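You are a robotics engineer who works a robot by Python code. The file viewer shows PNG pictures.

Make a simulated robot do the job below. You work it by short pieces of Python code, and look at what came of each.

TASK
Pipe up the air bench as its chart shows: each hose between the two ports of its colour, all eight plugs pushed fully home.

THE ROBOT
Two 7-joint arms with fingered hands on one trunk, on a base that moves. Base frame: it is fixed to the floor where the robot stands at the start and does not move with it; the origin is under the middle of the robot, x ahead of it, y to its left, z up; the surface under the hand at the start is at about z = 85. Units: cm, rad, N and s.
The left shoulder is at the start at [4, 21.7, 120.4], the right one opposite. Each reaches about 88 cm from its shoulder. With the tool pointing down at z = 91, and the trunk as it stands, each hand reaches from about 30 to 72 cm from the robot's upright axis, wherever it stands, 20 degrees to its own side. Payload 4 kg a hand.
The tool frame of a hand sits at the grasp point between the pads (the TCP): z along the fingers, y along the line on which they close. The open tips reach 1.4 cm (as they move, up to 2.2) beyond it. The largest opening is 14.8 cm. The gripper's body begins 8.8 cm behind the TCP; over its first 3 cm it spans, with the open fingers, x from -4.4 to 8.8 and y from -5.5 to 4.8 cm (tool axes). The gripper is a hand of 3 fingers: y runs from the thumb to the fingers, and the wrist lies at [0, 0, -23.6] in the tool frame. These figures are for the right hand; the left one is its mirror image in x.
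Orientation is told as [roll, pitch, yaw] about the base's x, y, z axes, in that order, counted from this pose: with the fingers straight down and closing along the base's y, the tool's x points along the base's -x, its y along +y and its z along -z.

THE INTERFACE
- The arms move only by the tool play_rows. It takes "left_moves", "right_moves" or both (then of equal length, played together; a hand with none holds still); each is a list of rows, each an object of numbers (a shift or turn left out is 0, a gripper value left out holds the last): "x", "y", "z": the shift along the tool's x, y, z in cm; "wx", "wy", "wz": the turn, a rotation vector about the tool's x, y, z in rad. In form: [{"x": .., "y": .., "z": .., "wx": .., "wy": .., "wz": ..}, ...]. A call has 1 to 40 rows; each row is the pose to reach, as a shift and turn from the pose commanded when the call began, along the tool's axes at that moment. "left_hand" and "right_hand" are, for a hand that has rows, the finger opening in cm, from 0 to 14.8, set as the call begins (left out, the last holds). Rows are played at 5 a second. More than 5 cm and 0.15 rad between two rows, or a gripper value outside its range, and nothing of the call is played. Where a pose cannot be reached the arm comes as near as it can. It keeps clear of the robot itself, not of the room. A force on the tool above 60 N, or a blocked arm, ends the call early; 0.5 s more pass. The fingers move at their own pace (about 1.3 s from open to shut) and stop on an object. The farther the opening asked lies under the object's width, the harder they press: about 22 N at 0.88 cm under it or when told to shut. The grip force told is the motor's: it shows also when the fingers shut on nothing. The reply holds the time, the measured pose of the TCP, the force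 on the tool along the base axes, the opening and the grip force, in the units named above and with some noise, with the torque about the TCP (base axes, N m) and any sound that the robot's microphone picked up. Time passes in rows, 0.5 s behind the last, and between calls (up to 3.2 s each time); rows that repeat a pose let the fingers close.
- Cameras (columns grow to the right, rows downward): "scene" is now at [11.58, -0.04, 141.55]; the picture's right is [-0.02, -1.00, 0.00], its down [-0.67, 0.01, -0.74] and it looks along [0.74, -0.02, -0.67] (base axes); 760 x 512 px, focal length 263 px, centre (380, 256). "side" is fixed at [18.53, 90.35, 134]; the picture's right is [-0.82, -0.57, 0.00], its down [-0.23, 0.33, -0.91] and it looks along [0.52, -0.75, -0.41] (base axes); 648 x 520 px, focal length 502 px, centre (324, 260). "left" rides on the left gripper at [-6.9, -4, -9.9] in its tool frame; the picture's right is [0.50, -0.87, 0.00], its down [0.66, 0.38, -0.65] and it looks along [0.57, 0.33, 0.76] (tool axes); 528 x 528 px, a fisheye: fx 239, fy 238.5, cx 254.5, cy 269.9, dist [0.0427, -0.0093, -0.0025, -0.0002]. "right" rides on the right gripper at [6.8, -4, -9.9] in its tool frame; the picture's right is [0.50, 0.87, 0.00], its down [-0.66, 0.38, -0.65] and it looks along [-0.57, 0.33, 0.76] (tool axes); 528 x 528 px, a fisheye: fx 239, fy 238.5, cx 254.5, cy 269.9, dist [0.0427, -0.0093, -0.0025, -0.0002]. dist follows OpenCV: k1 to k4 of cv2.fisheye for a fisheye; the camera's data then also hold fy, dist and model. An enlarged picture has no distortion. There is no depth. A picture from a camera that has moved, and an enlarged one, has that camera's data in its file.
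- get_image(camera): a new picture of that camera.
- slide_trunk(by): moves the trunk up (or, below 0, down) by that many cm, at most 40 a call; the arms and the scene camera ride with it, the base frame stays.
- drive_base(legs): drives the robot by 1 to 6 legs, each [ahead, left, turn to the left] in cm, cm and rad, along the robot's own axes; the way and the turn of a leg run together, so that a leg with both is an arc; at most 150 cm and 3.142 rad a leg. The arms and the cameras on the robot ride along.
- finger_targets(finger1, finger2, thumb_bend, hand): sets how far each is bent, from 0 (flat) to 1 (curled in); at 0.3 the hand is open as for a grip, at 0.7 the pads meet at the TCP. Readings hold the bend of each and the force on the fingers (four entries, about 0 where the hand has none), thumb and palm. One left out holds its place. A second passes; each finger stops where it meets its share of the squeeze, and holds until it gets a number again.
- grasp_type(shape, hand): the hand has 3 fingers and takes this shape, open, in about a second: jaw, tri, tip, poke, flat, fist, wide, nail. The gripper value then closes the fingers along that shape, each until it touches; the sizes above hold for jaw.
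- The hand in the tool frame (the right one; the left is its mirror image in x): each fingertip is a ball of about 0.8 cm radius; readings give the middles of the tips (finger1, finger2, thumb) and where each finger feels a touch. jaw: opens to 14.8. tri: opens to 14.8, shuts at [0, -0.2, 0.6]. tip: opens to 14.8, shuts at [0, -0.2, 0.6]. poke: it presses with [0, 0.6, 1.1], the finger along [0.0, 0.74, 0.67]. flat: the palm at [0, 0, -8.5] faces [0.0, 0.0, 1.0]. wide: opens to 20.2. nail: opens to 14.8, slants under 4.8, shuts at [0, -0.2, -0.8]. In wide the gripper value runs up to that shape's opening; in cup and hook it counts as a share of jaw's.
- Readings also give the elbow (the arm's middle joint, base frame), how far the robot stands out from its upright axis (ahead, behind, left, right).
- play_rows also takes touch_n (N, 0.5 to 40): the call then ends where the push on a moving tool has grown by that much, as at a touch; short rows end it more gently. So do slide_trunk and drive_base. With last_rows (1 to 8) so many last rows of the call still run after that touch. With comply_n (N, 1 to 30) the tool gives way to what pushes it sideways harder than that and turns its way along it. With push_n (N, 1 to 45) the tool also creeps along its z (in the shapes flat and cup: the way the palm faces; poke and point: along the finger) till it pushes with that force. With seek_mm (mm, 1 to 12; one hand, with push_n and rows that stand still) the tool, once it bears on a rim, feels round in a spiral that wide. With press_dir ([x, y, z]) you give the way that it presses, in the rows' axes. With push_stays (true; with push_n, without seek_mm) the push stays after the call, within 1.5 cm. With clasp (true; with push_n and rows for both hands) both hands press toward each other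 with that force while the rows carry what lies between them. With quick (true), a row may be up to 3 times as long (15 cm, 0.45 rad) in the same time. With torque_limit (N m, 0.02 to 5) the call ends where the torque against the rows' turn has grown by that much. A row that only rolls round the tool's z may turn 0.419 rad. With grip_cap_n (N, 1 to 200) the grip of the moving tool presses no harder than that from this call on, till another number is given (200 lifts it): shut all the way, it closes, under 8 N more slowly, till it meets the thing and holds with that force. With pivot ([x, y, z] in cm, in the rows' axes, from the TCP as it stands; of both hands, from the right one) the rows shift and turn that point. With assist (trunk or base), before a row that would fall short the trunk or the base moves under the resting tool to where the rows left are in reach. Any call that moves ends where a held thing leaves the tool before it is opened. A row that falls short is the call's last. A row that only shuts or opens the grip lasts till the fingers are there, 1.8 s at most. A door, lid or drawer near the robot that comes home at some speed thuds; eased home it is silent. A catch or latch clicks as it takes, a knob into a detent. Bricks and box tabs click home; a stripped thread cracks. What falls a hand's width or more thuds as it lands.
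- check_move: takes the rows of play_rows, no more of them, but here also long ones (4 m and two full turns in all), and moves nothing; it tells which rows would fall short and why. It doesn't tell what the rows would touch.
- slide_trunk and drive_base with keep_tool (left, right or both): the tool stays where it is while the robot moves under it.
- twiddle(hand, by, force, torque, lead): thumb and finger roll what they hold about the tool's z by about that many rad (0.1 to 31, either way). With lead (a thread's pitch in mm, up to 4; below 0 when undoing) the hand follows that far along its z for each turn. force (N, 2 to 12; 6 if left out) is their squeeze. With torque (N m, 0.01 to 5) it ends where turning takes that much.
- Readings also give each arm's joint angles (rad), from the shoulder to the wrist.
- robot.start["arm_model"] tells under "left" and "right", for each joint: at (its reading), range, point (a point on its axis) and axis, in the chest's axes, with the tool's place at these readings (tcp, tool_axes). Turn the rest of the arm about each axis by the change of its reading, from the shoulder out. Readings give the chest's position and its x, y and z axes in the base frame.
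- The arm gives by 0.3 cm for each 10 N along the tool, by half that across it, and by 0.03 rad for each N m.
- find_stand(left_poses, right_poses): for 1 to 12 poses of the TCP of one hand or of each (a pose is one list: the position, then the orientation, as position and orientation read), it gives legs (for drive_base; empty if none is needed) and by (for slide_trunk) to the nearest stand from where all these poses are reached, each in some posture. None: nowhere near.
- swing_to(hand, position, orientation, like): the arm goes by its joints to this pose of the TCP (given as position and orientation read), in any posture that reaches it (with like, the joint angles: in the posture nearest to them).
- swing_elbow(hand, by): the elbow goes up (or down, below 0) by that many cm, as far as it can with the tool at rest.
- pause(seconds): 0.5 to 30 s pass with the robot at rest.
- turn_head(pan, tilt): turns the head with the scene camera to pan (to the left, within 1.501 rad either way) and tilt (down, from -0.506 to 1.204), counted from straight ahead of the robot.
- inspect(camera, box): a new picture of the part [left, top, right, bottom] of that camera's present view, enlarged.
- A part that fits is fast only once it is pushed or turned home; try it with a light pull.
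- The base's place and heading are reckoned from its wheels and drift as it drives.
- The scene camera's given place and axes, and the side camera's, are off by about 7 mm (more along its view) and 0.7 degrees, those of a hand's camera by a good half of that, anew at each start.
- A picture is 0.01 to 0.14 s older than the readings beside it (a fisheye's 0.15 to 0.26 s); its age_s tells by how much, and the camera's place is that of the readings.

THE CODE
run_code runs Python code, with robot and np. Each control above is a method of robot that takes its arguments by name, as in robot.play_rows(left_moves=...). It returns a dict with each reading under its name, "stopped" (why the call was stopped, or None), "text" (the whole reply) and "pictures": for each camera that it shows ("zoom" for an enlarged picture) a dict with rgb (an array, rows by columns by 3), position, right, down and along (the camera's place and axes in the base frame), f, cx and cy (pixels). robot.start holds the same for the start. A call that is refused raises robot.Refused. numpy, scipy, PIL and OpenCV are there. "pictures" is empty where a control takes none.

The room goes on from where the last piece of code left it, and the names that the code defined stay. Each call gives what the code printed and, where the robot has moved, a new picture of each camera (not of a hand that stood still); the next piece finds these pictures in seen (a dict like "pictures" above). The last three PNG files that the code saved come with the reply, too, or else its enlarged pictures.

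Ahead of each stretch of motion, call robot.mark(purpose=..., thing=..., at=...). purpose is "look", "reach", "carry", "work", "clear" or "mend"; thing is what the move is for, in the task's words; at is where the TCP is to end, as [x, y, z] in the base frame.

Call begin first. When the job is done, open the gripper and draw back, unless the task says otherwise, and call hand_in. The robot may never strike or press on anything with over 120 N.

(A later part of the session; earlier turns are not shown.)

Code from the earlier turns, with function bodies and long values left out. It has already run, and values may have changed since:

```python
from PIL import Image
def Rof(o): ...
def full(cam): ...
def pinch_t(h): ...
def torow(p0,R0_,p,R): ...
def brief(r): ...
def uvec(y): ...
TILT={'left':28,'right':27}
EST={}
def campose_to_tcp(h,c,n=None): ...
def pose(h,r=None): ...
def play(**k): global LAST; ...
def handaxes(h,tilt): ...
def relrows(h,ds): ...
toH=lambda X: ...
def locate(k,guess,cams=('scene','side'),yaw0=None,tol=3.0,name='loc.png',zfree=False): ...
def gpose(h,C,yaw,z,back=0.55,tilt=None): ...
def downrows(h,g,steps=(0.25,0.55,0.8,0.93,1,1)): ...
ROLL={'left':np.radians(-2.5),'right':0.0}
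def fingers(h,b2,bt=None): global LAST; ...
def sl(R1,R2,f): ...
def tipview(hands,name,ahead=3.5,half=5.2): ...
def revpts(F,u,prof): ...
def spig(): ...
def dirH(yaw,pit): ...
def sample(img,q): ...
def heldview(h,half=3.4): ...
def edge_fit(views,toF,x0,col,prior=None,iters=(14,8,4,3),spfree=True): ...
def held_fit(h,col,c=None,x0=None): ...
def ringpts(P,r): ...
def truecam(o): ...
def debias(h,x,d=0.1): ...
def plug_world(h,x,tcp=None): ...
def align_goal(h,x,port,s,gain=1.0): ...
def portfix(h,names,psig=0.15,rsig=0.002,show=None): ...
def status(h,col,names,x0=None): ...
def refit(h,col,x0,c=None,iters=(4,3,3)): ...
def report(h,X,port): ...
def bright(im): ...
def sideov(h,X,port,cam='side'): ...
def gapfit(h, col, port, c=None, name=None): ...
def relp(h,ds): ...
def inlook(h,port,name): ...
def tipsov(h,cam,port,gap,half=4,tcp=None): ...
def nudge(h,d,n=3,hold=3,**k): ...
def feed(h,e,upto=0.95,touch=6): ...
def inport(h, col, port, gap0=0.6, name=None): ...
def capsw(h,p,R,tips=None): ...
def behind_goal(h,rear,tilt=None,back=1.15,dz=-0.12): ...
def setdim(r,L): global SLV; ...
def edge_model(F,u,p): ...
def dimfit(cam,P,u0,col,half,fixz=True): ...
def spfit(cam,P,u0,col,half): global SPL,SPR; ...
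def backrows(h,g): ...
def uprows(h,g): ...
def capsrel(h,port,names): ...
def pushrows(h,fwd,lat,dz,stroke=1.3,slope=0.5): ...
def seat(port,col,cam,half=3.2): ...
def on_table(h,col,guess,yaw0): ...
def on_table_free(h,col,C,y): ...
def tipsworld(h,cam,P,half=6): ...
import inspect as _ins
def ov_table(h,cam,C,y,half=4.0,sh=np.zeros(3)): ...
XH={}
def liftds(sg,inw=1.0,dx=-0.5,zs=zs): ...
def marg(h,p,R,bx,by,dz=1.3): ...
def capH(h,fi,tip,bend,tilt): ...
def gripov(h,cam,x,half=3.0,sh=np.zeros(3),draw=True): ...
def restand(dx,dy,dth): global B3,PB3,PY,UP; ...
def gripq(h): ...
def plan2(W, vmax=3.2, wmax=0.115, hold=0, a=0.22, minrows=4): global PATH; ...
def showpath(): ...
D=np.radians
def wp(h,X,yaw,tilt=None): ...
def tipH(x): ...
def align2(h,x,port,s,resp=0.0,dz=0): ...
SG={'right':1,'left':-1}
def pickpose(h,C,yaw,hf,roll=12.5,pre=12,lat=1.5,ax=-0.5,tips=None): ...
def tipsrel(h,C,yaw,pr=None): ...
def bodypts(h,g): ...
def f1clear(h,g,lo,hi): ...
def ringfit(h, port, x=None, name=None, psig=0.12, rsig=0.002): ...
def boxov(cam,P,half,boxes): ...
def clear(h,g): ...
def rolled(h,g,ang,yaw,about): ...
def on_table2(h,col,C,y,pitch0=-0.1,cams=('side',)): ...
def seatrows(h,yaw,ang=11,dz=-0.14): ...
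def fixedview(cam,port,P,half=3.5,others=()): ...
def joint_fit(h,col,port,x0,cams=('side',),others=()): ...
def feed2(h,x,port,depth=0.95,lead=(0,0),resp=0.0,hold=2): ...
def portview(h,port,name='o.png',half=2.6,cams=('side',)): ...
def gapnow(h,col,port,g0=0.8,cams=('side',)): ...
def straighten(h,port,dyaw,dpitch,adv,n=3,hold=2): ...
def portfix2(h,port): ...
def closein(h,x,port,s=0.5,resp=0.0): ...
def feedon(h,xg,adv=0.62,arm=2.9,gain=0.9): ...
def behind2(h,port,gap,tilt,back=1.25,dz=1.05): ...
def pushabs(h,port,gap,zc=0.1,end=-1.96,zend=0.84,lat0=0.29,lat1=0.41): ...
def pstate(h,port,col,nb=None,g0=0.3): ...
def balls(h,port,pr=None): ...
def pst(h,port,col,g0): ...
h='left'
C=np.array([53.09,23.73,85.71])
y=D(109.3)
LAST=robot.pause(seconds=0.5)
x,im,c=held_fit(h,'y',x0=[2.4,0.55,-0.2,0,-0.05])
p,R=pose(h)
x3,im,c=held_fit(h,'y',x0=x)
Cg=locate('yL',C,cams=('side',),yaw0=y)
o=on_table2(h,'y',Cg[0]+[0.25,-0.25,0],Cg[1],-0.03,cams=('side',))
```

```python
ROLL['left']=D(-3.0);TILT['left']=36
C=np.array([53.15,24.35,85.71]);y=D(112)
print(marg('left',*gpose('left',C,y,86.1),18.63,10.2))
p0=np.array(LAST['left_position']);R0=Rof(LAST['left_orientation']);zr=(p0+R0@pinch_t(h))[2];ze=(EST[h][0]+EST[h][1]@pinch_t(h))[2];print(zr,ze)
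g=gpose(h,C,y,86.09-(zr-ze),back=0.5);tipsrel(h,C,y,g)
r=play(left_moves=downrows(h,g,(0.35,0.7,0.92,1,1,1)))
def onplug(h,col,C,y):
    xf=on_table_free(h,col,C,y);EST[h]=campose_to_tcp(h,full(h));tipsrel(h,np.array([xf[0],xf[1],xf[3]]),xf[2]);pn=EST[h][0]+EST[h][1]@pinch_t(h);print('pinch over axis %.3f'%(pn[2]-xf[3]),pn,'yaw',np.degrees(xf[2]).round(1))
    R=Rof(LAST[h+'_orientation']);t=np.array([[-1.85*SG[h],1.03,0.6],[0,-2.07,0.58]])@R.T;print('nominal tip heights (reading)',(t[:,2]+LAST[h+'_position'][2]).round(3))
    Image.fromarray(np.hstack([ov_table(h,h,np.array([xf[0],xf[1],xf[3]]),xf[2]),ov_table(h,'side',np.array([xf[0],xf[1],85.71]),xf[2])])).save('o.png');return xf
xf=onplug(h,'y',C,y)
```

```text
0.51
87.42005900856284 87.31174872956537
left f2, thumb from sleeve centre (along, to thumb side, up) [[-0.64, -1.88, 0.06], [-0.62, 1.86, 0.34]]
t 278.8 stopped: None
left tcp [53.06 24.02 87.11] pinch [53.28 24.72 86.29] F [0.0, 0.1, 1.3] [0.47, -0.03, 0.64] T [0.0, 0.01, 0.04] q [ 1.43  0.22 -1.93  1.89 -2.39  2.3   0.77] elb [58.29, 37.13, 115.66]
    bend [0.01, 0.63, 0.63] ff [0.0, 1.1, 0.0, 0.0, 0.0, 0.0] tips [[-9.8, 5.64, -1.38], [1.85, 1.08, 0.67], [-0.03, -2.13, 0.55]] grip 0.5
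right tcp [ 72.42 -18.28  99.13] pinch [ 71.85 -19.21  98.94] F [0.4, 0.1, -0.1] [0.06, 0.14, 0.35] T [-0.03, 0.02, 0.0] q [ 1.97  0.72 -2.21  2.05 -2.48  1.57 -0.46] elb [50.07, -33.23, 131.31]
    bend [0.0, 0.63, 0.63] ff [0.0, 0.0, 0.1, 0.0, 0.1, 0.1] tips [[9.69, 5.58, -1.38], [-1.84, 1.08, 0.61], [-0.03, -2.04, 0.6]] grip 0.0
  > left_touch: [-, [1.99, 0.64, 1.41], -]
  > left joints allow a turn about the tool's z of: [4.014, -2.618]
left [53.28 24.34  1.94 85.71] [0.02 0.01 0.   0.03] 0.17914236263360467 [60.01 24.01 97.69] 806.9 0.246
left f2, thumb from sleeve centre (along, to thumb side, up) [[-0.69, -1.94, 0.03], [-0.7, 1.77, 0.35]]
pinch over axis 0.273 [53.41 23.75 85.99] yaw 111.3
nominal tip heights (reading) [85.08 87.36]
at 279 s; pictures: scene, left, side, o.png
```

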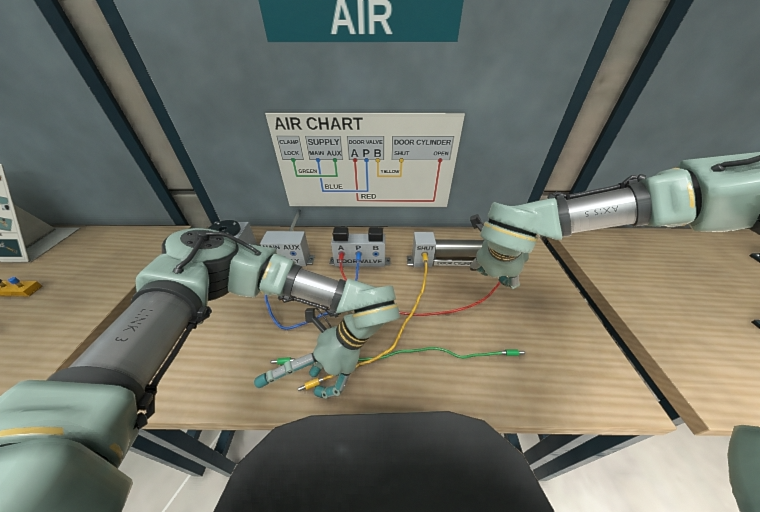

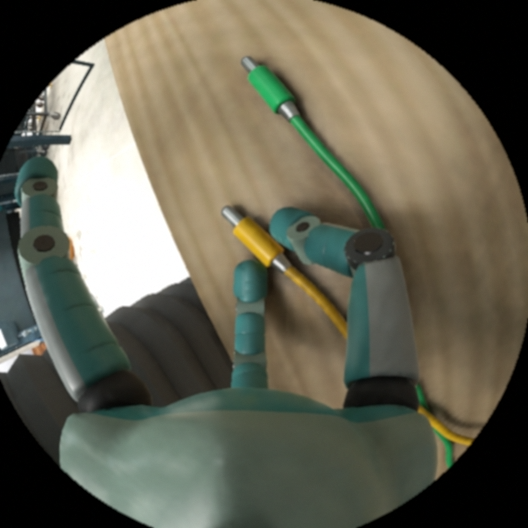

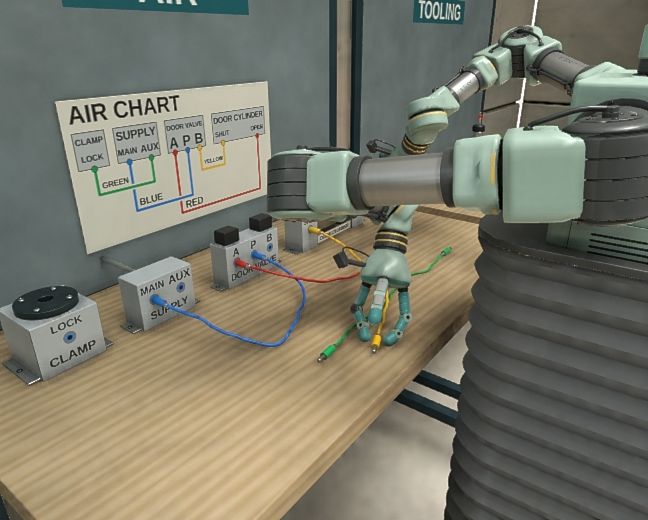

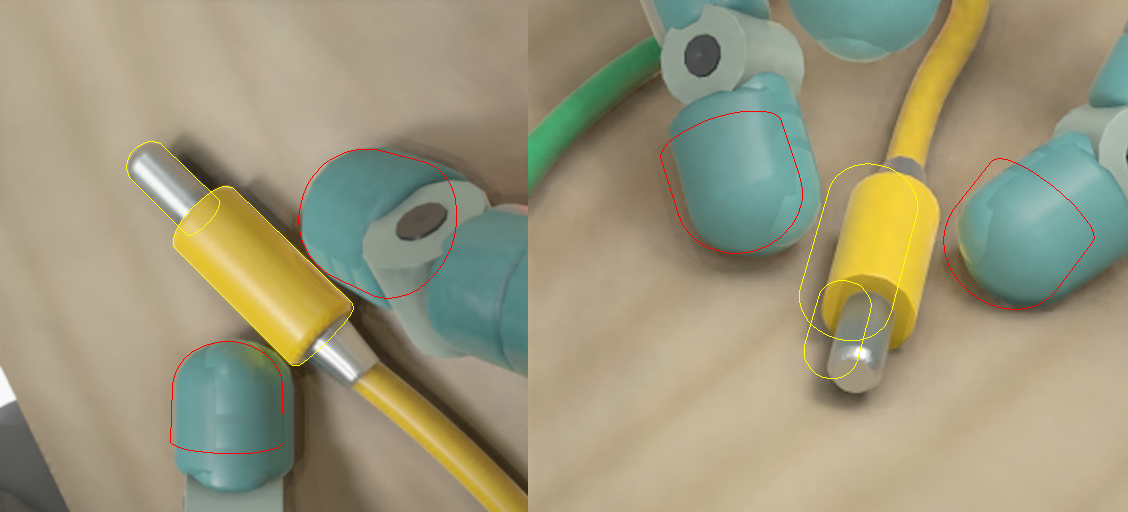

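```python
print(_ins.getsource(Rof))
R0=np.diag([-1.,1,-1])
print(np.abs(Rof(LAST['left_orientation'])-EST['left'][1]).max());brief(LAST)
import types
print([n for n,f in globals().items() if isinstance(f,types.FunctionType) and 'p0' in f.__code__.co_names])
```

```text
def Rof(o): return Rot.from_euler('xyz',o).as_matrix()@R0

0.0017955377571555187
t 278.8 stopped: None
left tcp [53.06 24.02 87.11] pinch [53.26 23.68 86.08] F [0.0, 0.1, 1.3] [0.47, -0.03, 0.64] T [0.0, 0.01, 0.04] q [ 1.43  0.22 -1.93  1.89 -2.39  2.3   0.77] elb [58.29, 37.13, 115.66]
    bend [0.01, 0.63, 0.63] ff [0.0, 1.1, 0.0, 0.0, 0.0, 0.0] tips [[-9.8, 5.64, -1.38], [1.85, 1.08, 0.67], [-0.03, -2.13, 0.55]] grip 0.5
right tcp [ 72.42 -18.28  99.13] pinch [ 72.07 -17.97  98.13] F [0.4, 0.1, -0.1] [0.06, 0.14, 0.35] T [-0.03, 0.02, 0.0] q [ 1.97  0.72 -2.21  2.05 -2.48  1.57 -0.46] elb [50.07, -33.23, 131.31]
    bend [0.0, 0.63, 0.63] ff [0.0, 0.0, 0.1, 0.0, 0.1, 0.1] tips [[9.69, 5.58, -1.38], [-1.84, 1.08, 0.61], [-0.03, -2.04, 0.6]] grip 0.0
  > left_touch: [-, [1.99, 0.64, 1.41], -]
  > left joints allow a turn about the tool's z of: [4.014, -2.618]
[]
at 279 s; pictures: none, as the robot has not moved
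```

```python
d=0.04*uvec(y)+[0,0,0.085]
r=play(left_moves=relrows(h,[d,d]))
xf=onplug(h,'y',C,y)
```

```text
t 279.8 stopped: None
left tcp [52.96 24.25 87.16] pinch [53.16 23.91 86.13] F [0.0, 0.0, -0.2]  T [-0.02, -0.02, -0.03] q [ 1.44  0.22 -1.93  1.89 -2.39  2.3   0.77] elb [58.3, 37.56, 115.86]
    bend [0.01, 0.63, 0.63] ff [0.0, 0.0, 0.0, 0.0, 0.1, 0.0] tips [[-9.8, 5.64, -1.38], [1.95, 0.95, 0.49], [-0.03, -2.13, 0.55]] grip 0.1
right tcp [ 72.49 -18.25  99.13] pinch [ 72.14 -17.94  98.13] F [-0.3, 0.2, 0.4]  T [0.02, 0.0, 0.02] q [ 1.97  0.71 -2.21  2.05 -2.48  1.57 -0.46] elb [50.21, -33.46, 131.57]
    bend [0.0, 0.63, 0.63] ff [0.1, 0.1, 0.0, 0.0, 0.1, 0.0] tips [[9.69, 5.58, -1.38], [-1.84, 1.08, 0.61], [-0.03, -2.04, 0.6]] grip 0.1
  > left joints allow a turn about the tool's z of: [4.014, -2.618]
left [53.12 24.35  1.94 85.7 ] [0.02 0.01 0.   0.03] 0.17077218428844848 [59.88 24.07 97.82] 812.7 0.247
left f2, thumb from sleeve centre (along, to thumb side, up) [[-0.88, -1.84, 0.24], [-0.66, 1.81, 0.49]]
pinch over axis 0.416 [53.28 23.81 86.12] yaw 111.2
nominal tip heights (reading) [85.94 86.18]
at 280 s; pictures: scene, side, o.png
```

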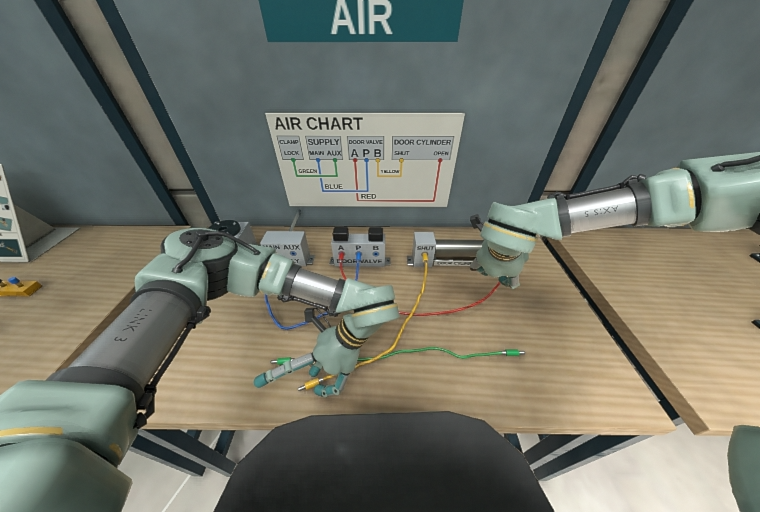

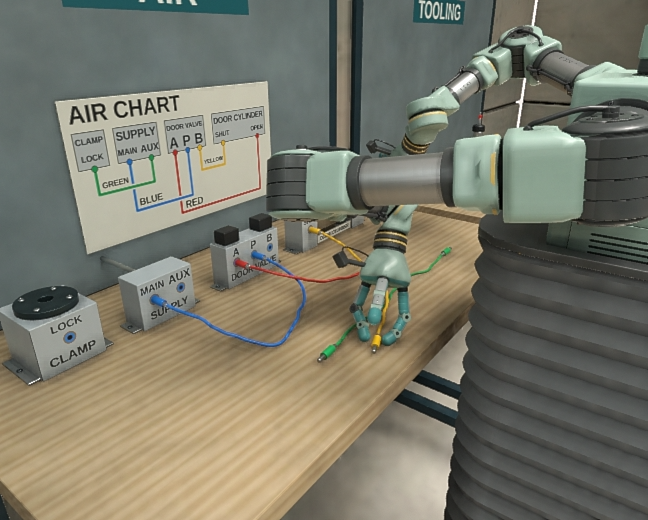

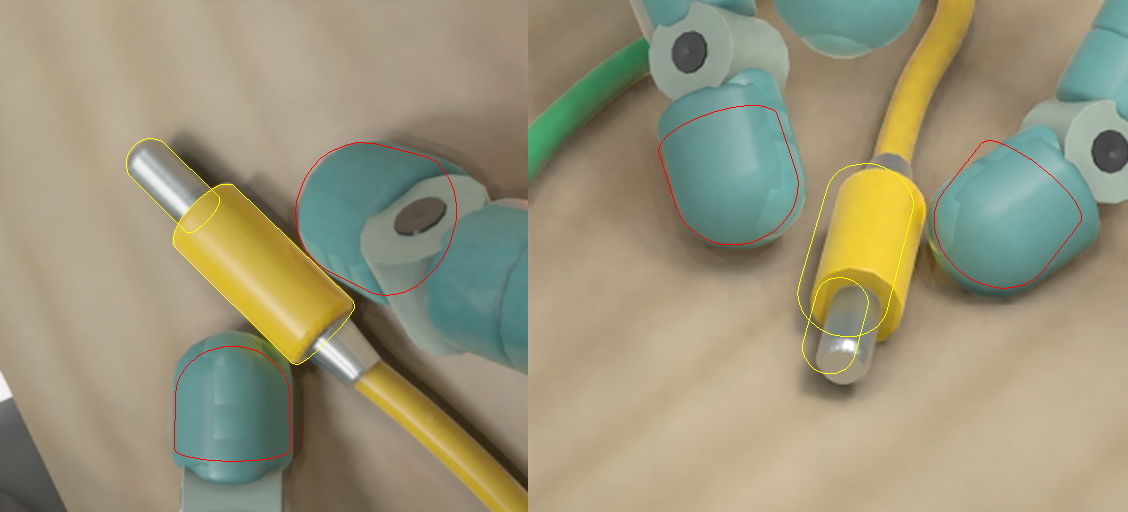

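```python
p,R=pose(h);q,R2=rolled(h,(p,R),1.3,y,[1.85,1.03,0.6]);print('thumb dz',((q+R2@[0,-2.07,0.58])-(p+R@[0,-2.07,0.58])).round(3))
assert ((q+R2@[0,-2.07,0.58])-(p+R@[0,-2.07,0.58]))[2]<0
ROLL['left']=D(-1.7)
r=play(left_moves=[torow(p,R,q,R2)]*2)
xf=onplug(h,'y',C,y)
```

```text
thumb dz [ 0.    0.   -0.08]
t 280.3 stopped: None
left tcp [52.94 24.23 87.16] pinch [53.12 23.87 86.13] F [0.1, -0.1, -0.1]  T [-0.04, 0.0, 0.0] q [ 1.43  0.23 -1.92  1.89 -2.38  2.29  0.75] elb [58.19, 37.58, 115.88]
    bend [0.01, 0.63, 0.63] ff [0.0, 0.0, 0.1, 0.0, 0.1, 0.0] tips [[-9.8, 5.64, -1.38], [1.94, 1.0, 0.52], [-0.03, -2.13, 0.55]] grip 0.1
right tcp [ 72.47 -18.27  99.15] pinch [ 72.12 -17.96  98.15] F [-0.5, -0.3, 0.0]  T [0.01, -0.05, 0.03] q [ 1.97  0.72 -2.21  2.05 -2.48  1.57 -0.46] elb [50.41, -33.49, 131.56]
    bend [0.0, 0.63, 0.63] ff [0.0, 0.0, 0.0, 0.1, 0.0, 0.0] tips [[9.69, 5.58, -1.38], [-1.84, 1.08, 0.61], [-0.03, -2.04, 0.6]] grip 0.1
  > left joints allow a turn about the tool's z of: [4.014, -2.618]
left [53.2  24.15  1.94 85.84] [0.02 0.01 0.   0.03] 0.1347990997348152 [60.17 24.07 97.74] 810.8 0.231
left f2, thumb from sleeve centre (along, to thumb side, up) [[-0.8, -1.87, 0.19], [-0.62, 1.82, 0.37]]
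pinch over axis 0.333 [53.35 23.65 86.17] yaw 111.1
nominal tip heights (reading) [85.98 86.14]
at 280 s; pictures: scene, side, o.png
```

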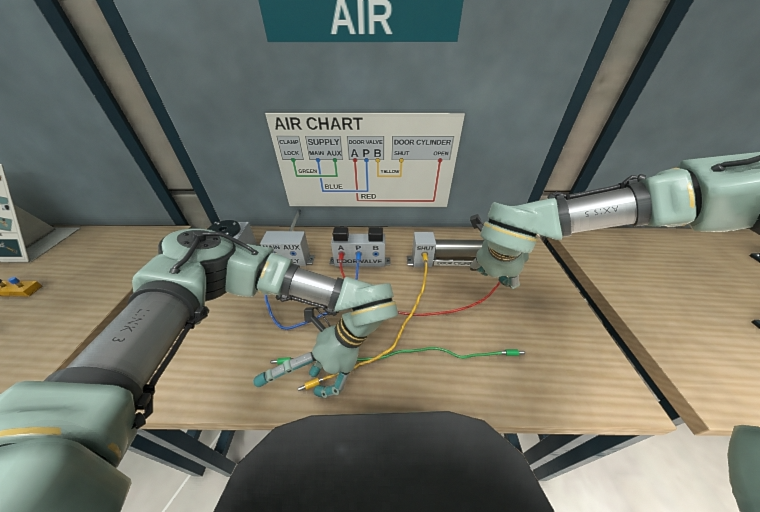

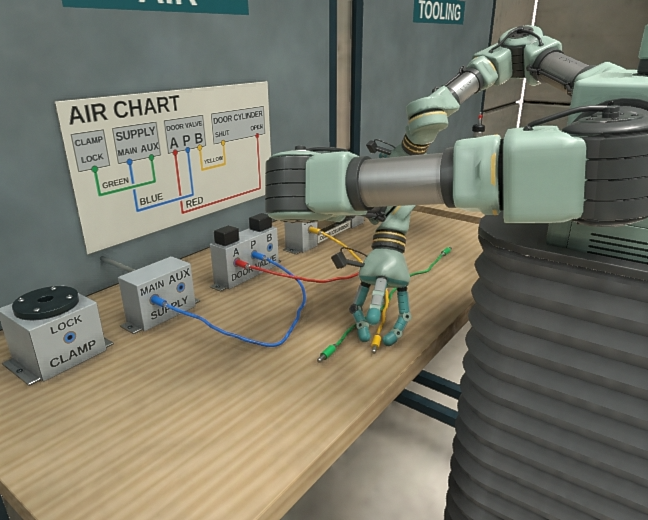

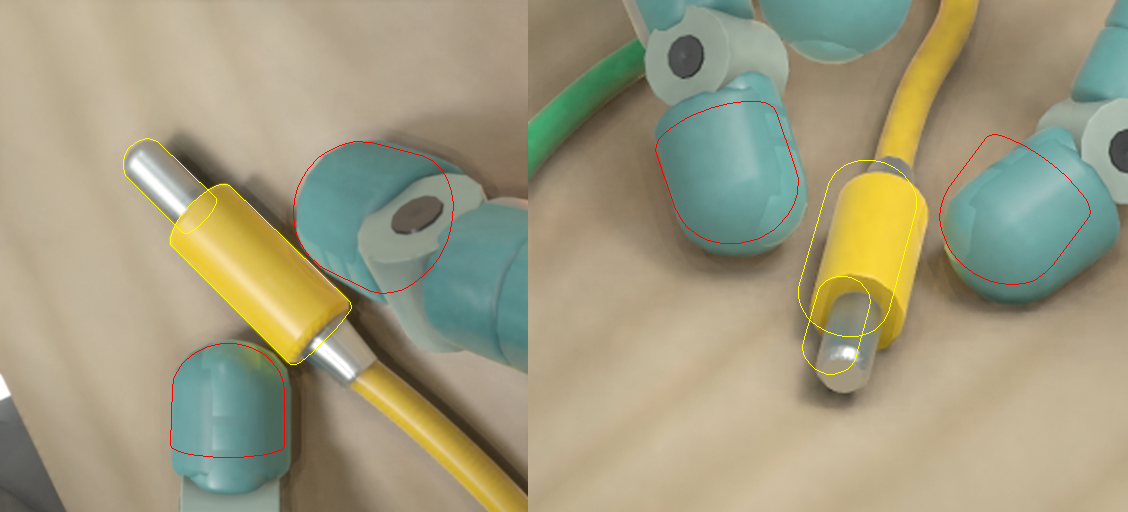

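```python
fingers(h,0.715,0.722);gripq(h)
LAST=robot.pause(seconds=0.5);brief(LAST);gripq(h)
x,im,c=held_fit(h,'y',x0=[2.4,0.5,-0.3,0,-0.07]);XH[h]=x;print('   axis at the contact',(x[:3]-dirH(*x[3:])*(x[0]-0.6)).round(2))
Image.fromarray(np.hstack([bright(im)[:512],gripov(h,'side',x,draw=False)])).save('o.png')
```

```text
t 281.8 stopped: None
left tcp [52.91 24.24 87.19] pinch [53.09 23.88 86.16] F [-0.7, -0.1, 1.9] [-0.03, 0.19, 0.72] T [-0.03, 0.02, 0.01] q [ 1.43  0.23 -1.92  1.89 -2.38  2.29  0.75] elb [58.2, 37.64, 115.57]
    bend [0.01, 0.62, 0.74] ff [0.0, 7.4, 0.0, 0.0, 7.6, 0.0] tips [[-9.8, 5.64, -1.38], [1.37, 1.23, 0.99], [-0.08, -0.07, 0.13]] grip 7.6
right tcp [ 72.45 -18.27  99.15] pinch [ 72.1  -17.96  98.15] F [0.3, 0.0, -0.4] [0.14, 0.05, 0.03] T [-0.04, 0.0, 0.02] q [ 1.97  0.72 -2.21  2.05 -2.48  1.57 -0.46] elb [50.41, -33.49, 131.56]
    bend [0.0, 0.63, 0.63] ff [0.0, 0.0, 0.0, 0.0, 0.0, 0.1] tips [[9.69, 5.58, -1.38], [-1.84, 1.08, 0.61], [-0.03, -2.04, 0.6]] grip 0.1
  > left_touch: [-, [1.29, 0.76, 1.1], [0.5, -0.04, 0.98]]
left tips apart 2.13 tipsH [[0.52, 1.75, -0.16], [0.5, -0.07, 0.95]] chord 1.13 touchH [[0.45, 1.29, -0.33], [0.61, 0.21, -0.04]] rel [[-0.07, -0.45, -0.17], [0.11, 0.29, -0.98]]
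t 282.3 stopped: None
left tcp [52.92 24.23 87.2 ] pinch [53.1  23.87 86.17] F [-0.8, -0.3, 1.7] [-0.4, 0.23, 1.44] T [0.02, 0.05, -0.04] q [ 1.43  0.23 -1.92  1.89 -2.38  2.29  0.75] elb [57.85, 37.53, 115.68]
    bend [0.01, 0.62, 0.74] ff [0.0, 7.2, 0.0, 0.1, 7.4, 0.0] tips [[-9.8, 5.64, -1.38], [1.37, 1.23, 0.99], [-0.03, 0.0, 0.06]] grip 7.3
right tcp [ 72.46 -18.27  99.15] pinch [ 72.11 -17.96  98.15] F [0.5, 0.0, 0.3] [-0.37, 0.04, -0.18] T [-0.03, 0.0, 0.01] q [ 1.97  0.72 -2.21  2.05 -2.48  1.57 -0.46] elb [50.41, -33.49, 131.56]
    bend [0.0, 0.63, 0.63] ff [0.0, 0.0, 0.0, 0.1, 0.0, 0.1] tips [[9.69, 5.58, -1.38], [-1.84, 1.08, 0.61], [-0.03, -2.04, 0.6]] grip 0.1
  > left_touch: [-, [1.34, 0.75, 1.23], [0.52, 0.03, 0.94]]
left tips apart 2.08 tipsH [[0.52, 1.75, -0.16], [0.45, 0.01, 1.0]] chord 1.13 touchH [[0.48, 1.31, -0.47], [0.6, 0.29, 0.0]] rel [[-0.03, -0.44, -0.31], [0.14, 0.27, -0.99]]
left front [ 2.37  0.63 -0.35] yaw,pitch [ 4.61 -4.85] tip [ 3.96  0.76 -0.49] sd [0.02 0.03 0.05] [0.39 0.56] res 0.16
   axis at the contact [ 0.61  0.49 -0.2 ]
at 282 s; pictures: scene, left, side, o.png
```

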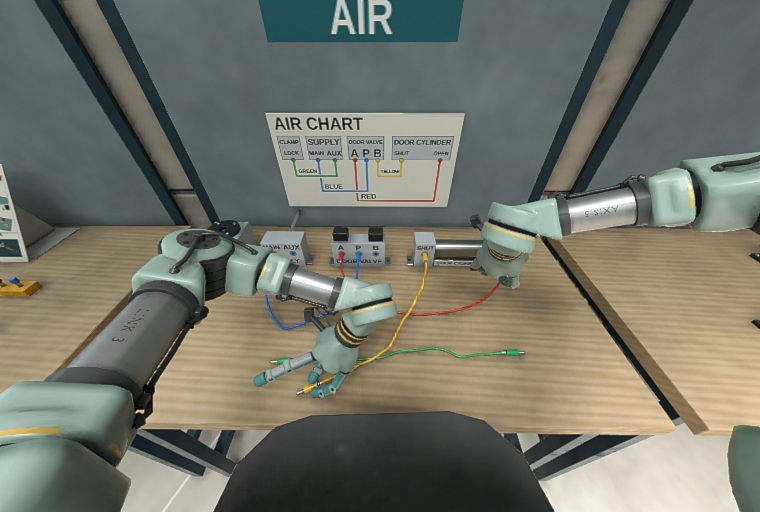

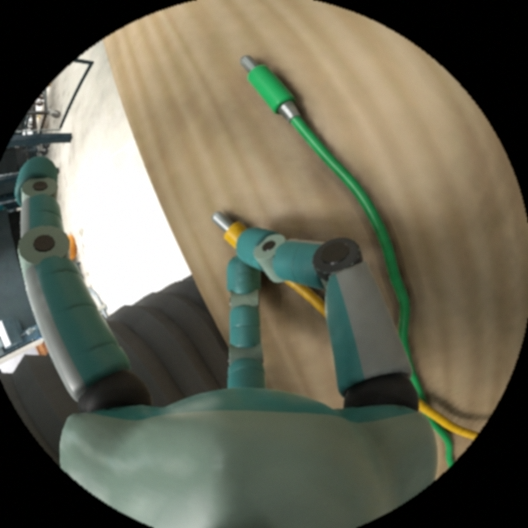

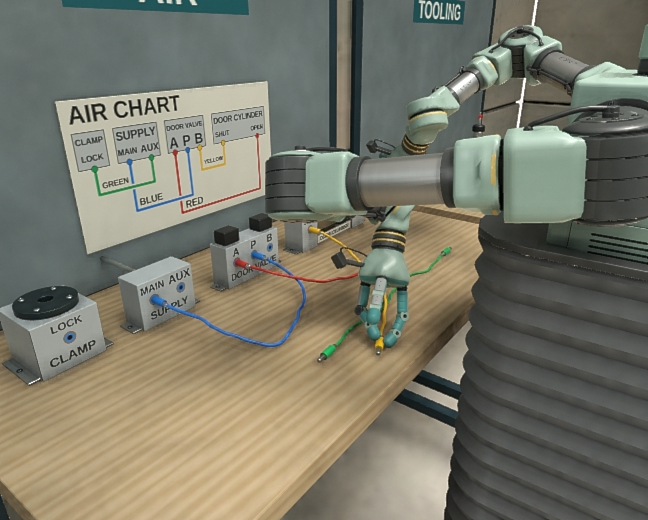

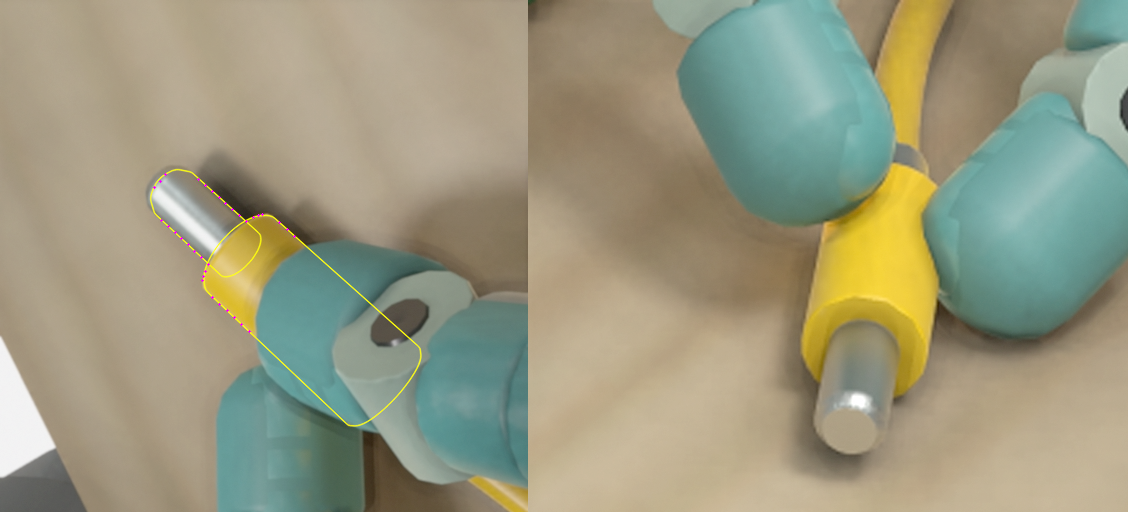

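```python
robot.mark(purpose='mend',thing='yellow hose, left plug',at=[52.9,24.3,87.3])
fingers(h,0.635)
Cg=locate('yL',C,cams=('side',),yaw0=y)
xf=onplug(h,'y',Cg[0]+[0.3,-0.1,0],Cg[1])
o=on_table2(h,'y',np.array([xf[0],xf[1],85.71]),xf[2],-0.03,cams=('side',))
```

```text
t 283.8 stopped: None
left tcp [52.9  24.28 87.12] pinch [53.08 23.92 86.09] F [-0.4, -0.4, -0.3] [-0.28, 0.5, 1.88] T [0.02, 0.02, -0.02] q [ 1.43  0.23 -1.92  1.89 -2.38  2.29  0.75] elb [58.08, 37.89, 115.93]
    bend [0.01, 0.64, 0.63] ff [0.1, 0.0, 0.1, 0.0, 0.1, 0.1] tips [[-9.8, 5.64, -1.38], [1.28, 1.47, 0.55], [-0.03, -2.01, 0.56]] grip 0.1
right tcp [ 72.46 -18.27  99.15] pinch [ 72.11 -17.96  98.15] F [0.0, -1.1, -0.3] [0.13, 0.02, 0.01] T [0.0, -0.01, 0.01] q [ 1.97  0.72 -2.21  2.05 -2.48  1.57 -0.46] elb [50.41, -33.49, 131.56]
    bend [0.0, 0.63, 0.63] ff [0.0, 0.0, 0.0, 0.0, 0.0, 0.0] tips [[9.69, 5.58, -1.38], [-1.84, 1.08, 0.61], [-0.03, -2.04, 0.6]] grip 0.1
yL [52.51 24.52  1.98 -0.    0.  ] 113.54416276286423 res 0.02671742725633786 ['side']
left [52.76 24.43  1.98 85.68] [0.02 0.01 0.   0.03] 0.16252226961504518 [60.08 24.18 97.57] 812.7 0.233
left f2, thumb from sleeve centre (along, to thumb side, up) [[-0.35, -1.74, 0.64], [-0.91, 1.92, 0.39]]
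pinch over axis 0.338 [53.23 23.75 86.02] yaw 113.2
nominal tip heights (reading) [85.95 86.09]
left centre [52.88 24.44 85.88] yaw,pitch [117.33  -7.14] sd [0.28 0.44] 0.26
left centre [52.47 24.62 85.77] yaw,pitch [113.65  -2.78] sd [0.12 0.21] 0.53
at 284 s; pictures: scene, left, side, loc.png, o.png
```

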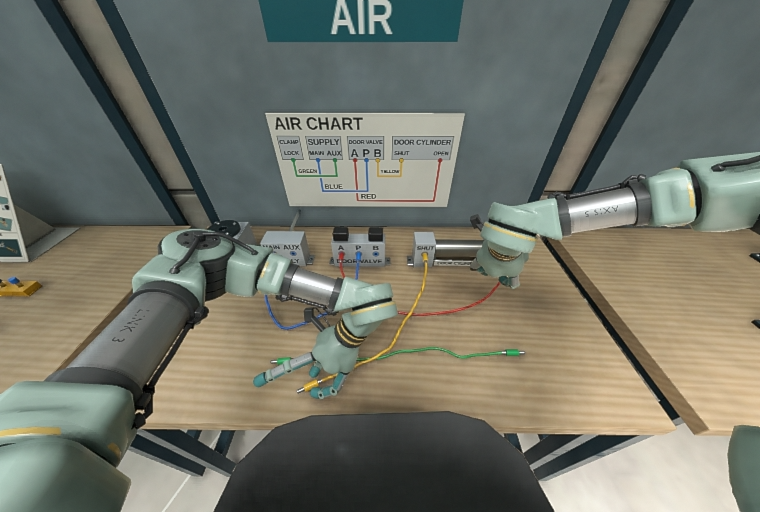

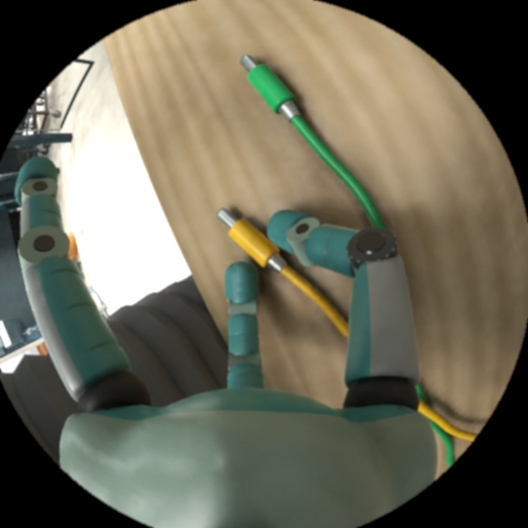

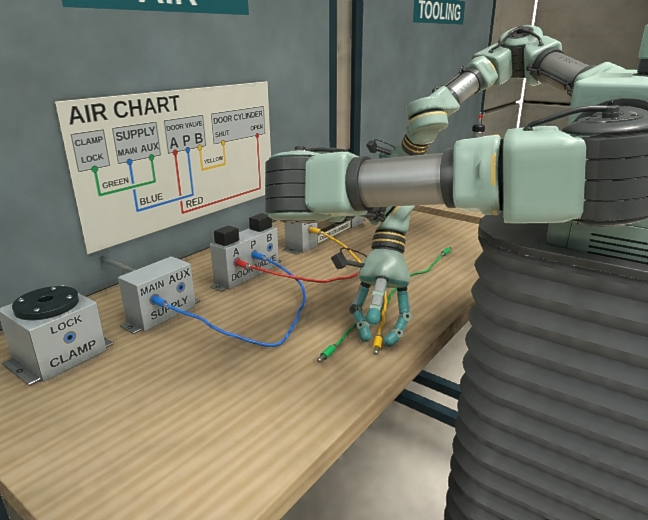

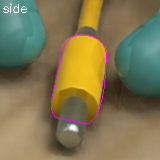

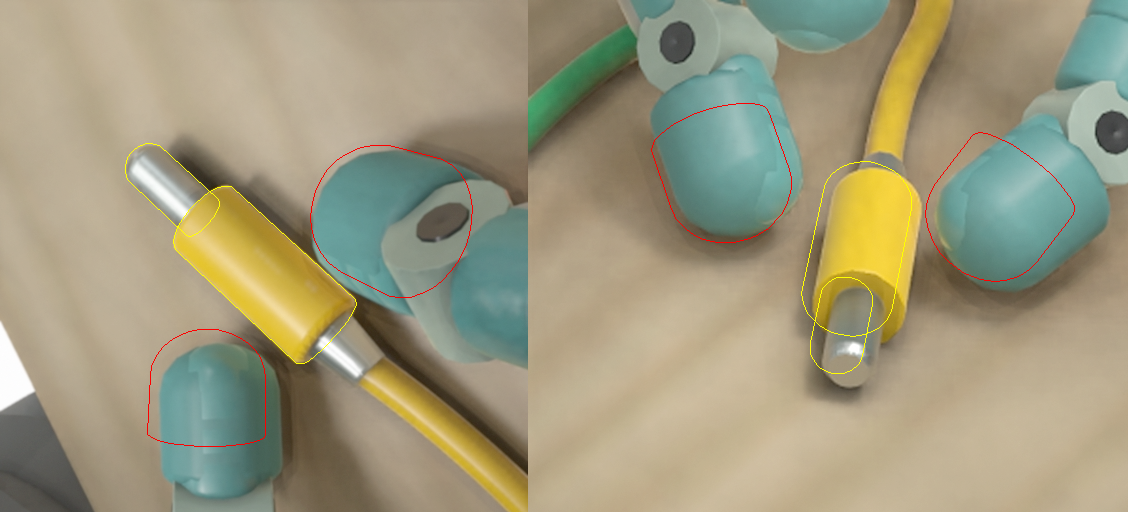

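```python
ROLL['left']=D(-2.0)
C=np.array([xf[0],xf[1],85.71]);y=D(113.5);EST[h]=campose_to_tcp(h,full(h));pn=EST[h][0]+EST[h][1]@pinch_t(h)
g=gpose(h,C,y,pn[2]+0.19,back=0.52)
r=play(left_moves=downrows(h,g,(0.4,0.85,1,1,1)))
xf=onplug(h,'y',C,y)
```

```text
t 285.0 stopped: None
left tcp [52.69 24.37 87.35] pinch [52.88 24.02 86.32] F [-0.4, -0.1, -0.1] [-0.02, -0.15, -0.09] T [-0.02, -0.02, 0.02] q [ 1.43  0.24 -1.91  1.9  -2.37  2.3   0.77] elb [57.96, 37.84, 115.65]
    bend [0.01, 0.63, 0.63] ff [0.1, 0.1, 0.1, 0.1, 0.0, 0.0] tips [[-9.8, 5.64, -1.38], [1.75, 1.06, 0.55], [0.03, -2.07, 0.62]] grip 0.0
right tcp [ 72.46 -18.27  99.15] pinch [ 72.11 -17.96  98.15] F [-0.2, -0.1, -0.5] [0.09, -0.17, -0.1] T [-0.01, -0.01, 0.02] q [ 1.97  0.72 -2.21  2.05 -2.48  1.57 -0.46] elb [50.41, -33.49, 131.56]
    bend [0.0, 0.63, 0.63] ff [0.0, 0.0, 0.0, 0.0, 0.1, 0.1] tips [[9.69, 5.58, -1.38], [-1.84, 1.08, 0.61], [-0.03, -2.04, 0.6]] grip 0.1
  > left joints allow a turn about the tool's z of: [4.014, -2.618]
left [52.82 24.41  1.98 85.69] [0.02 0.01 0.   0.03] 0.2023481068427309 [59.8  24.47 97.84] 820.0 0.234
left f2, thumb from sleeve centre (along, to thumb side, up) [[-0.66, -1.78, 0.48], [-0.65, 1.79, 0.52]]
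pinch over axis 0.547 [53.05 23.89 86.24] yaw 113.2
nominal tip heights (reading) [86.16 86.34]
at 285 s; pictures: scene, side, o.png
```

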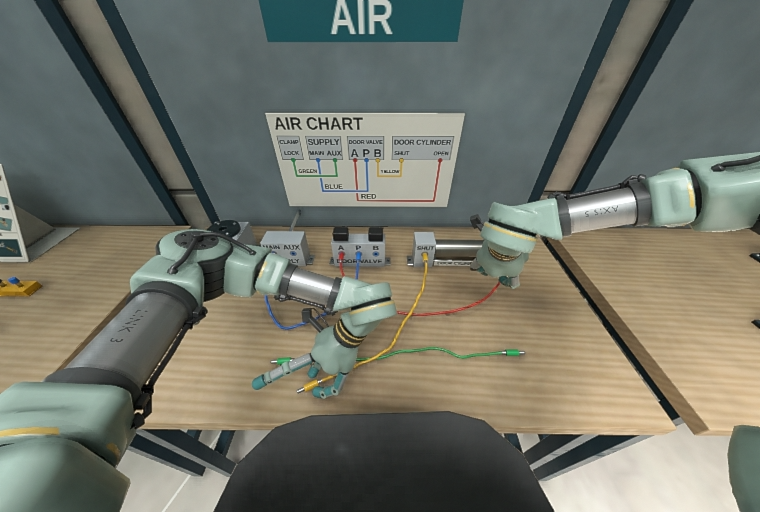

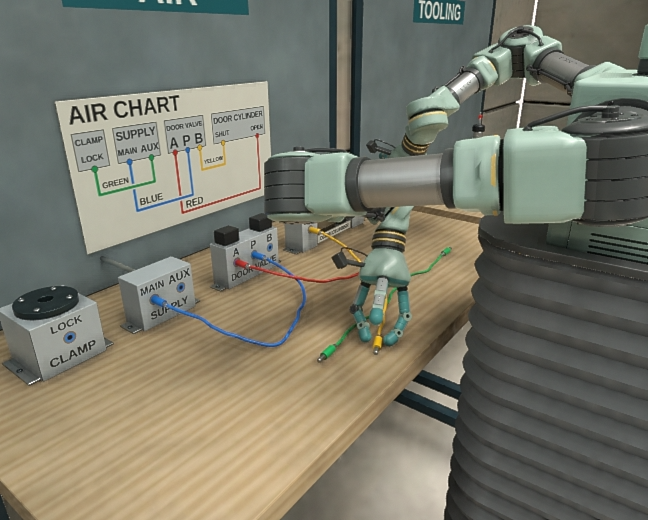

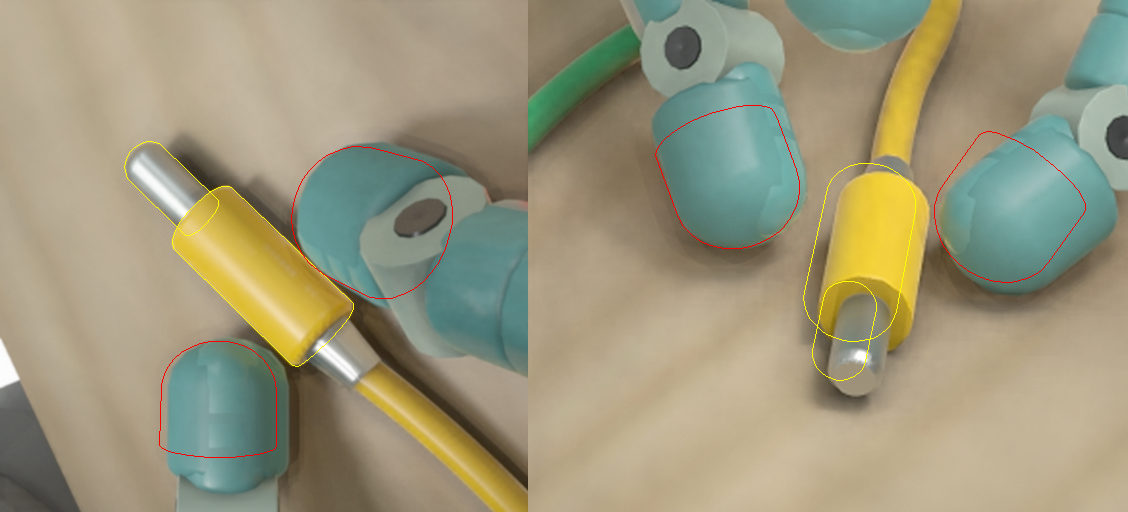

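```python
def Qof(h):
    A=handaxes(h,TILT[h]);t=(np.array(LAST[h+'_fingertips'][1],float)-pinch_t(h))@A;c=(np.array(LAST[h+'_touch'][2],float)-pinch_t(h))@A;print('Q %.2f'%np.linalg.norm((t-c)[1:]))
fingers(h,0.715,0.722);gripq(h);Qof(h)
LAST=robot.pause(seconds=0.5);brief(LAST);gripq(h);Qof(h)
x,im,c=held_fit(h,'y',x0=[2.4,0.5,-0.35,0,-0.07]);XH[h]=x;print('   axis at the contact',(x[:3]-dirH(*x[3:])*(x[0]-0.6)).round(2))
Image.fromarray(np.hstack([bright(im)[:512],gripov(h,'side',x,draw=False)])).save('o.png')
```

```text
t 286.4 stopped: None
left tcp [52.68 24.37 87.36] pinch [52.87 24.02 86.33] F [-1.6, -0.8, 2.7] [0.07, -0.09, 0.7] T [0.0, 0.01, 0.02] q [ 1.43  0.24 -1.91  1.9  -2.37  2.3   0.77] elb [57.96, 37.84, 115.65]
    bend [0.01, 0.68, 0.74] ff [0.0, 0.0, 0.0, 0.0, 6.2, 0.1] tips [[-9.8, 5.64, -1.38], [0.78, 0.65, 0.77], [0.03, 0.02, 0.13]] grip 2.7
right tcp [ 72.46 -18.27  99.14] pinch [ 72.11 -17.96  98.14] F [-0.4, 0.3, -1.0] [0.11, -0.23, 0.05] T [-0.01, -0.02, -0.01] q [ 1.97  0.72 -2.21  2.05 -2.48  1.57 -0.46] elb [50.41, -33.49, 131.56]
    bend [0.0, 0.63, 0.63] ff [0.0, 0.1, 0.1, 0.1, 0.0, 0.0] tips [[9.69, 5.58, -1.38], [-1.84, 1.08, 0.61], [-0.03, -2.04, 0.6]] grip 0.0
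  > left_touch: [-, -, [0.53, 0.03, 0.67]]
left tips apart 1.17 tipsH [[0.56, 0.96, 0.17], [0.46, 0.06, 0.91]] touch [None, None, [0.53, 0.03, 0.67]]
Q 0.66
t 286.9 stopped: None
left tcp [52.59 24.26 87.44] pinch [52.78 23.91 86.41] F [-1.4, -0.3, 7.0] [-1.25, -0.6, 4.47] T [-0.01, 0.01, -0.01] q [ 1.43  0.24 -1.91  1.9  -2.37  2.3   0.77] elb [58.4, 38.1, 115.66]
    bend [0.01, 0.68, 0.73] ff [0.1, 0.1, 0.1, 0.0, 9.4, 0.0] tips [[-9.8, 5.64, -1.38], [0.91, 0.47, 0.69], [0.03, -0.16, 0.29]] grip 4.5
right tcp [ 72.35 -18.3   99.22] pinch [ 72.   -17.99  98.22] F [1.0, -0.6, 0.6] [-0.11, -0.38, -0.05] T [-0.01, 0.03, 0.0] q [ 1.97  0.71 -2.21  2.05 -2.48  1.57 -0.46] elb [50.31, -33.19, 131.58]
    bend [0.0, 0.63, 0.63] ff [0.0, 0.0, 0.0, 0.0, 0.1, 0.1] tips [[9.69, 5.58, -1.38], [-1.84, 1.08, 0.61], [-0.03, -2.04, 0.6]] grip 0.1
  > left_touch: [-, -, [0.58, -0.34, 0.85]]
left tips apart 1.15 tipsH [[0.35, 0.87, 0.12], [0.48, -0.1, 0.74]] touch [None, None, [0.58, -0.34, 0.85]]
Q 0.89
left front [ 2.29 -0.37 -0.74] yaw,pitch [ 3.32 -4.86] tip [ 3.88 -0.28 -0.87] sd [0.03 0.03 0.06] [0.31 0.72] res 0.21
   axis at the contact [ 0.61 -0.47 -0.59]
at 288 s; pictures: scene, left, side, o.png
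```

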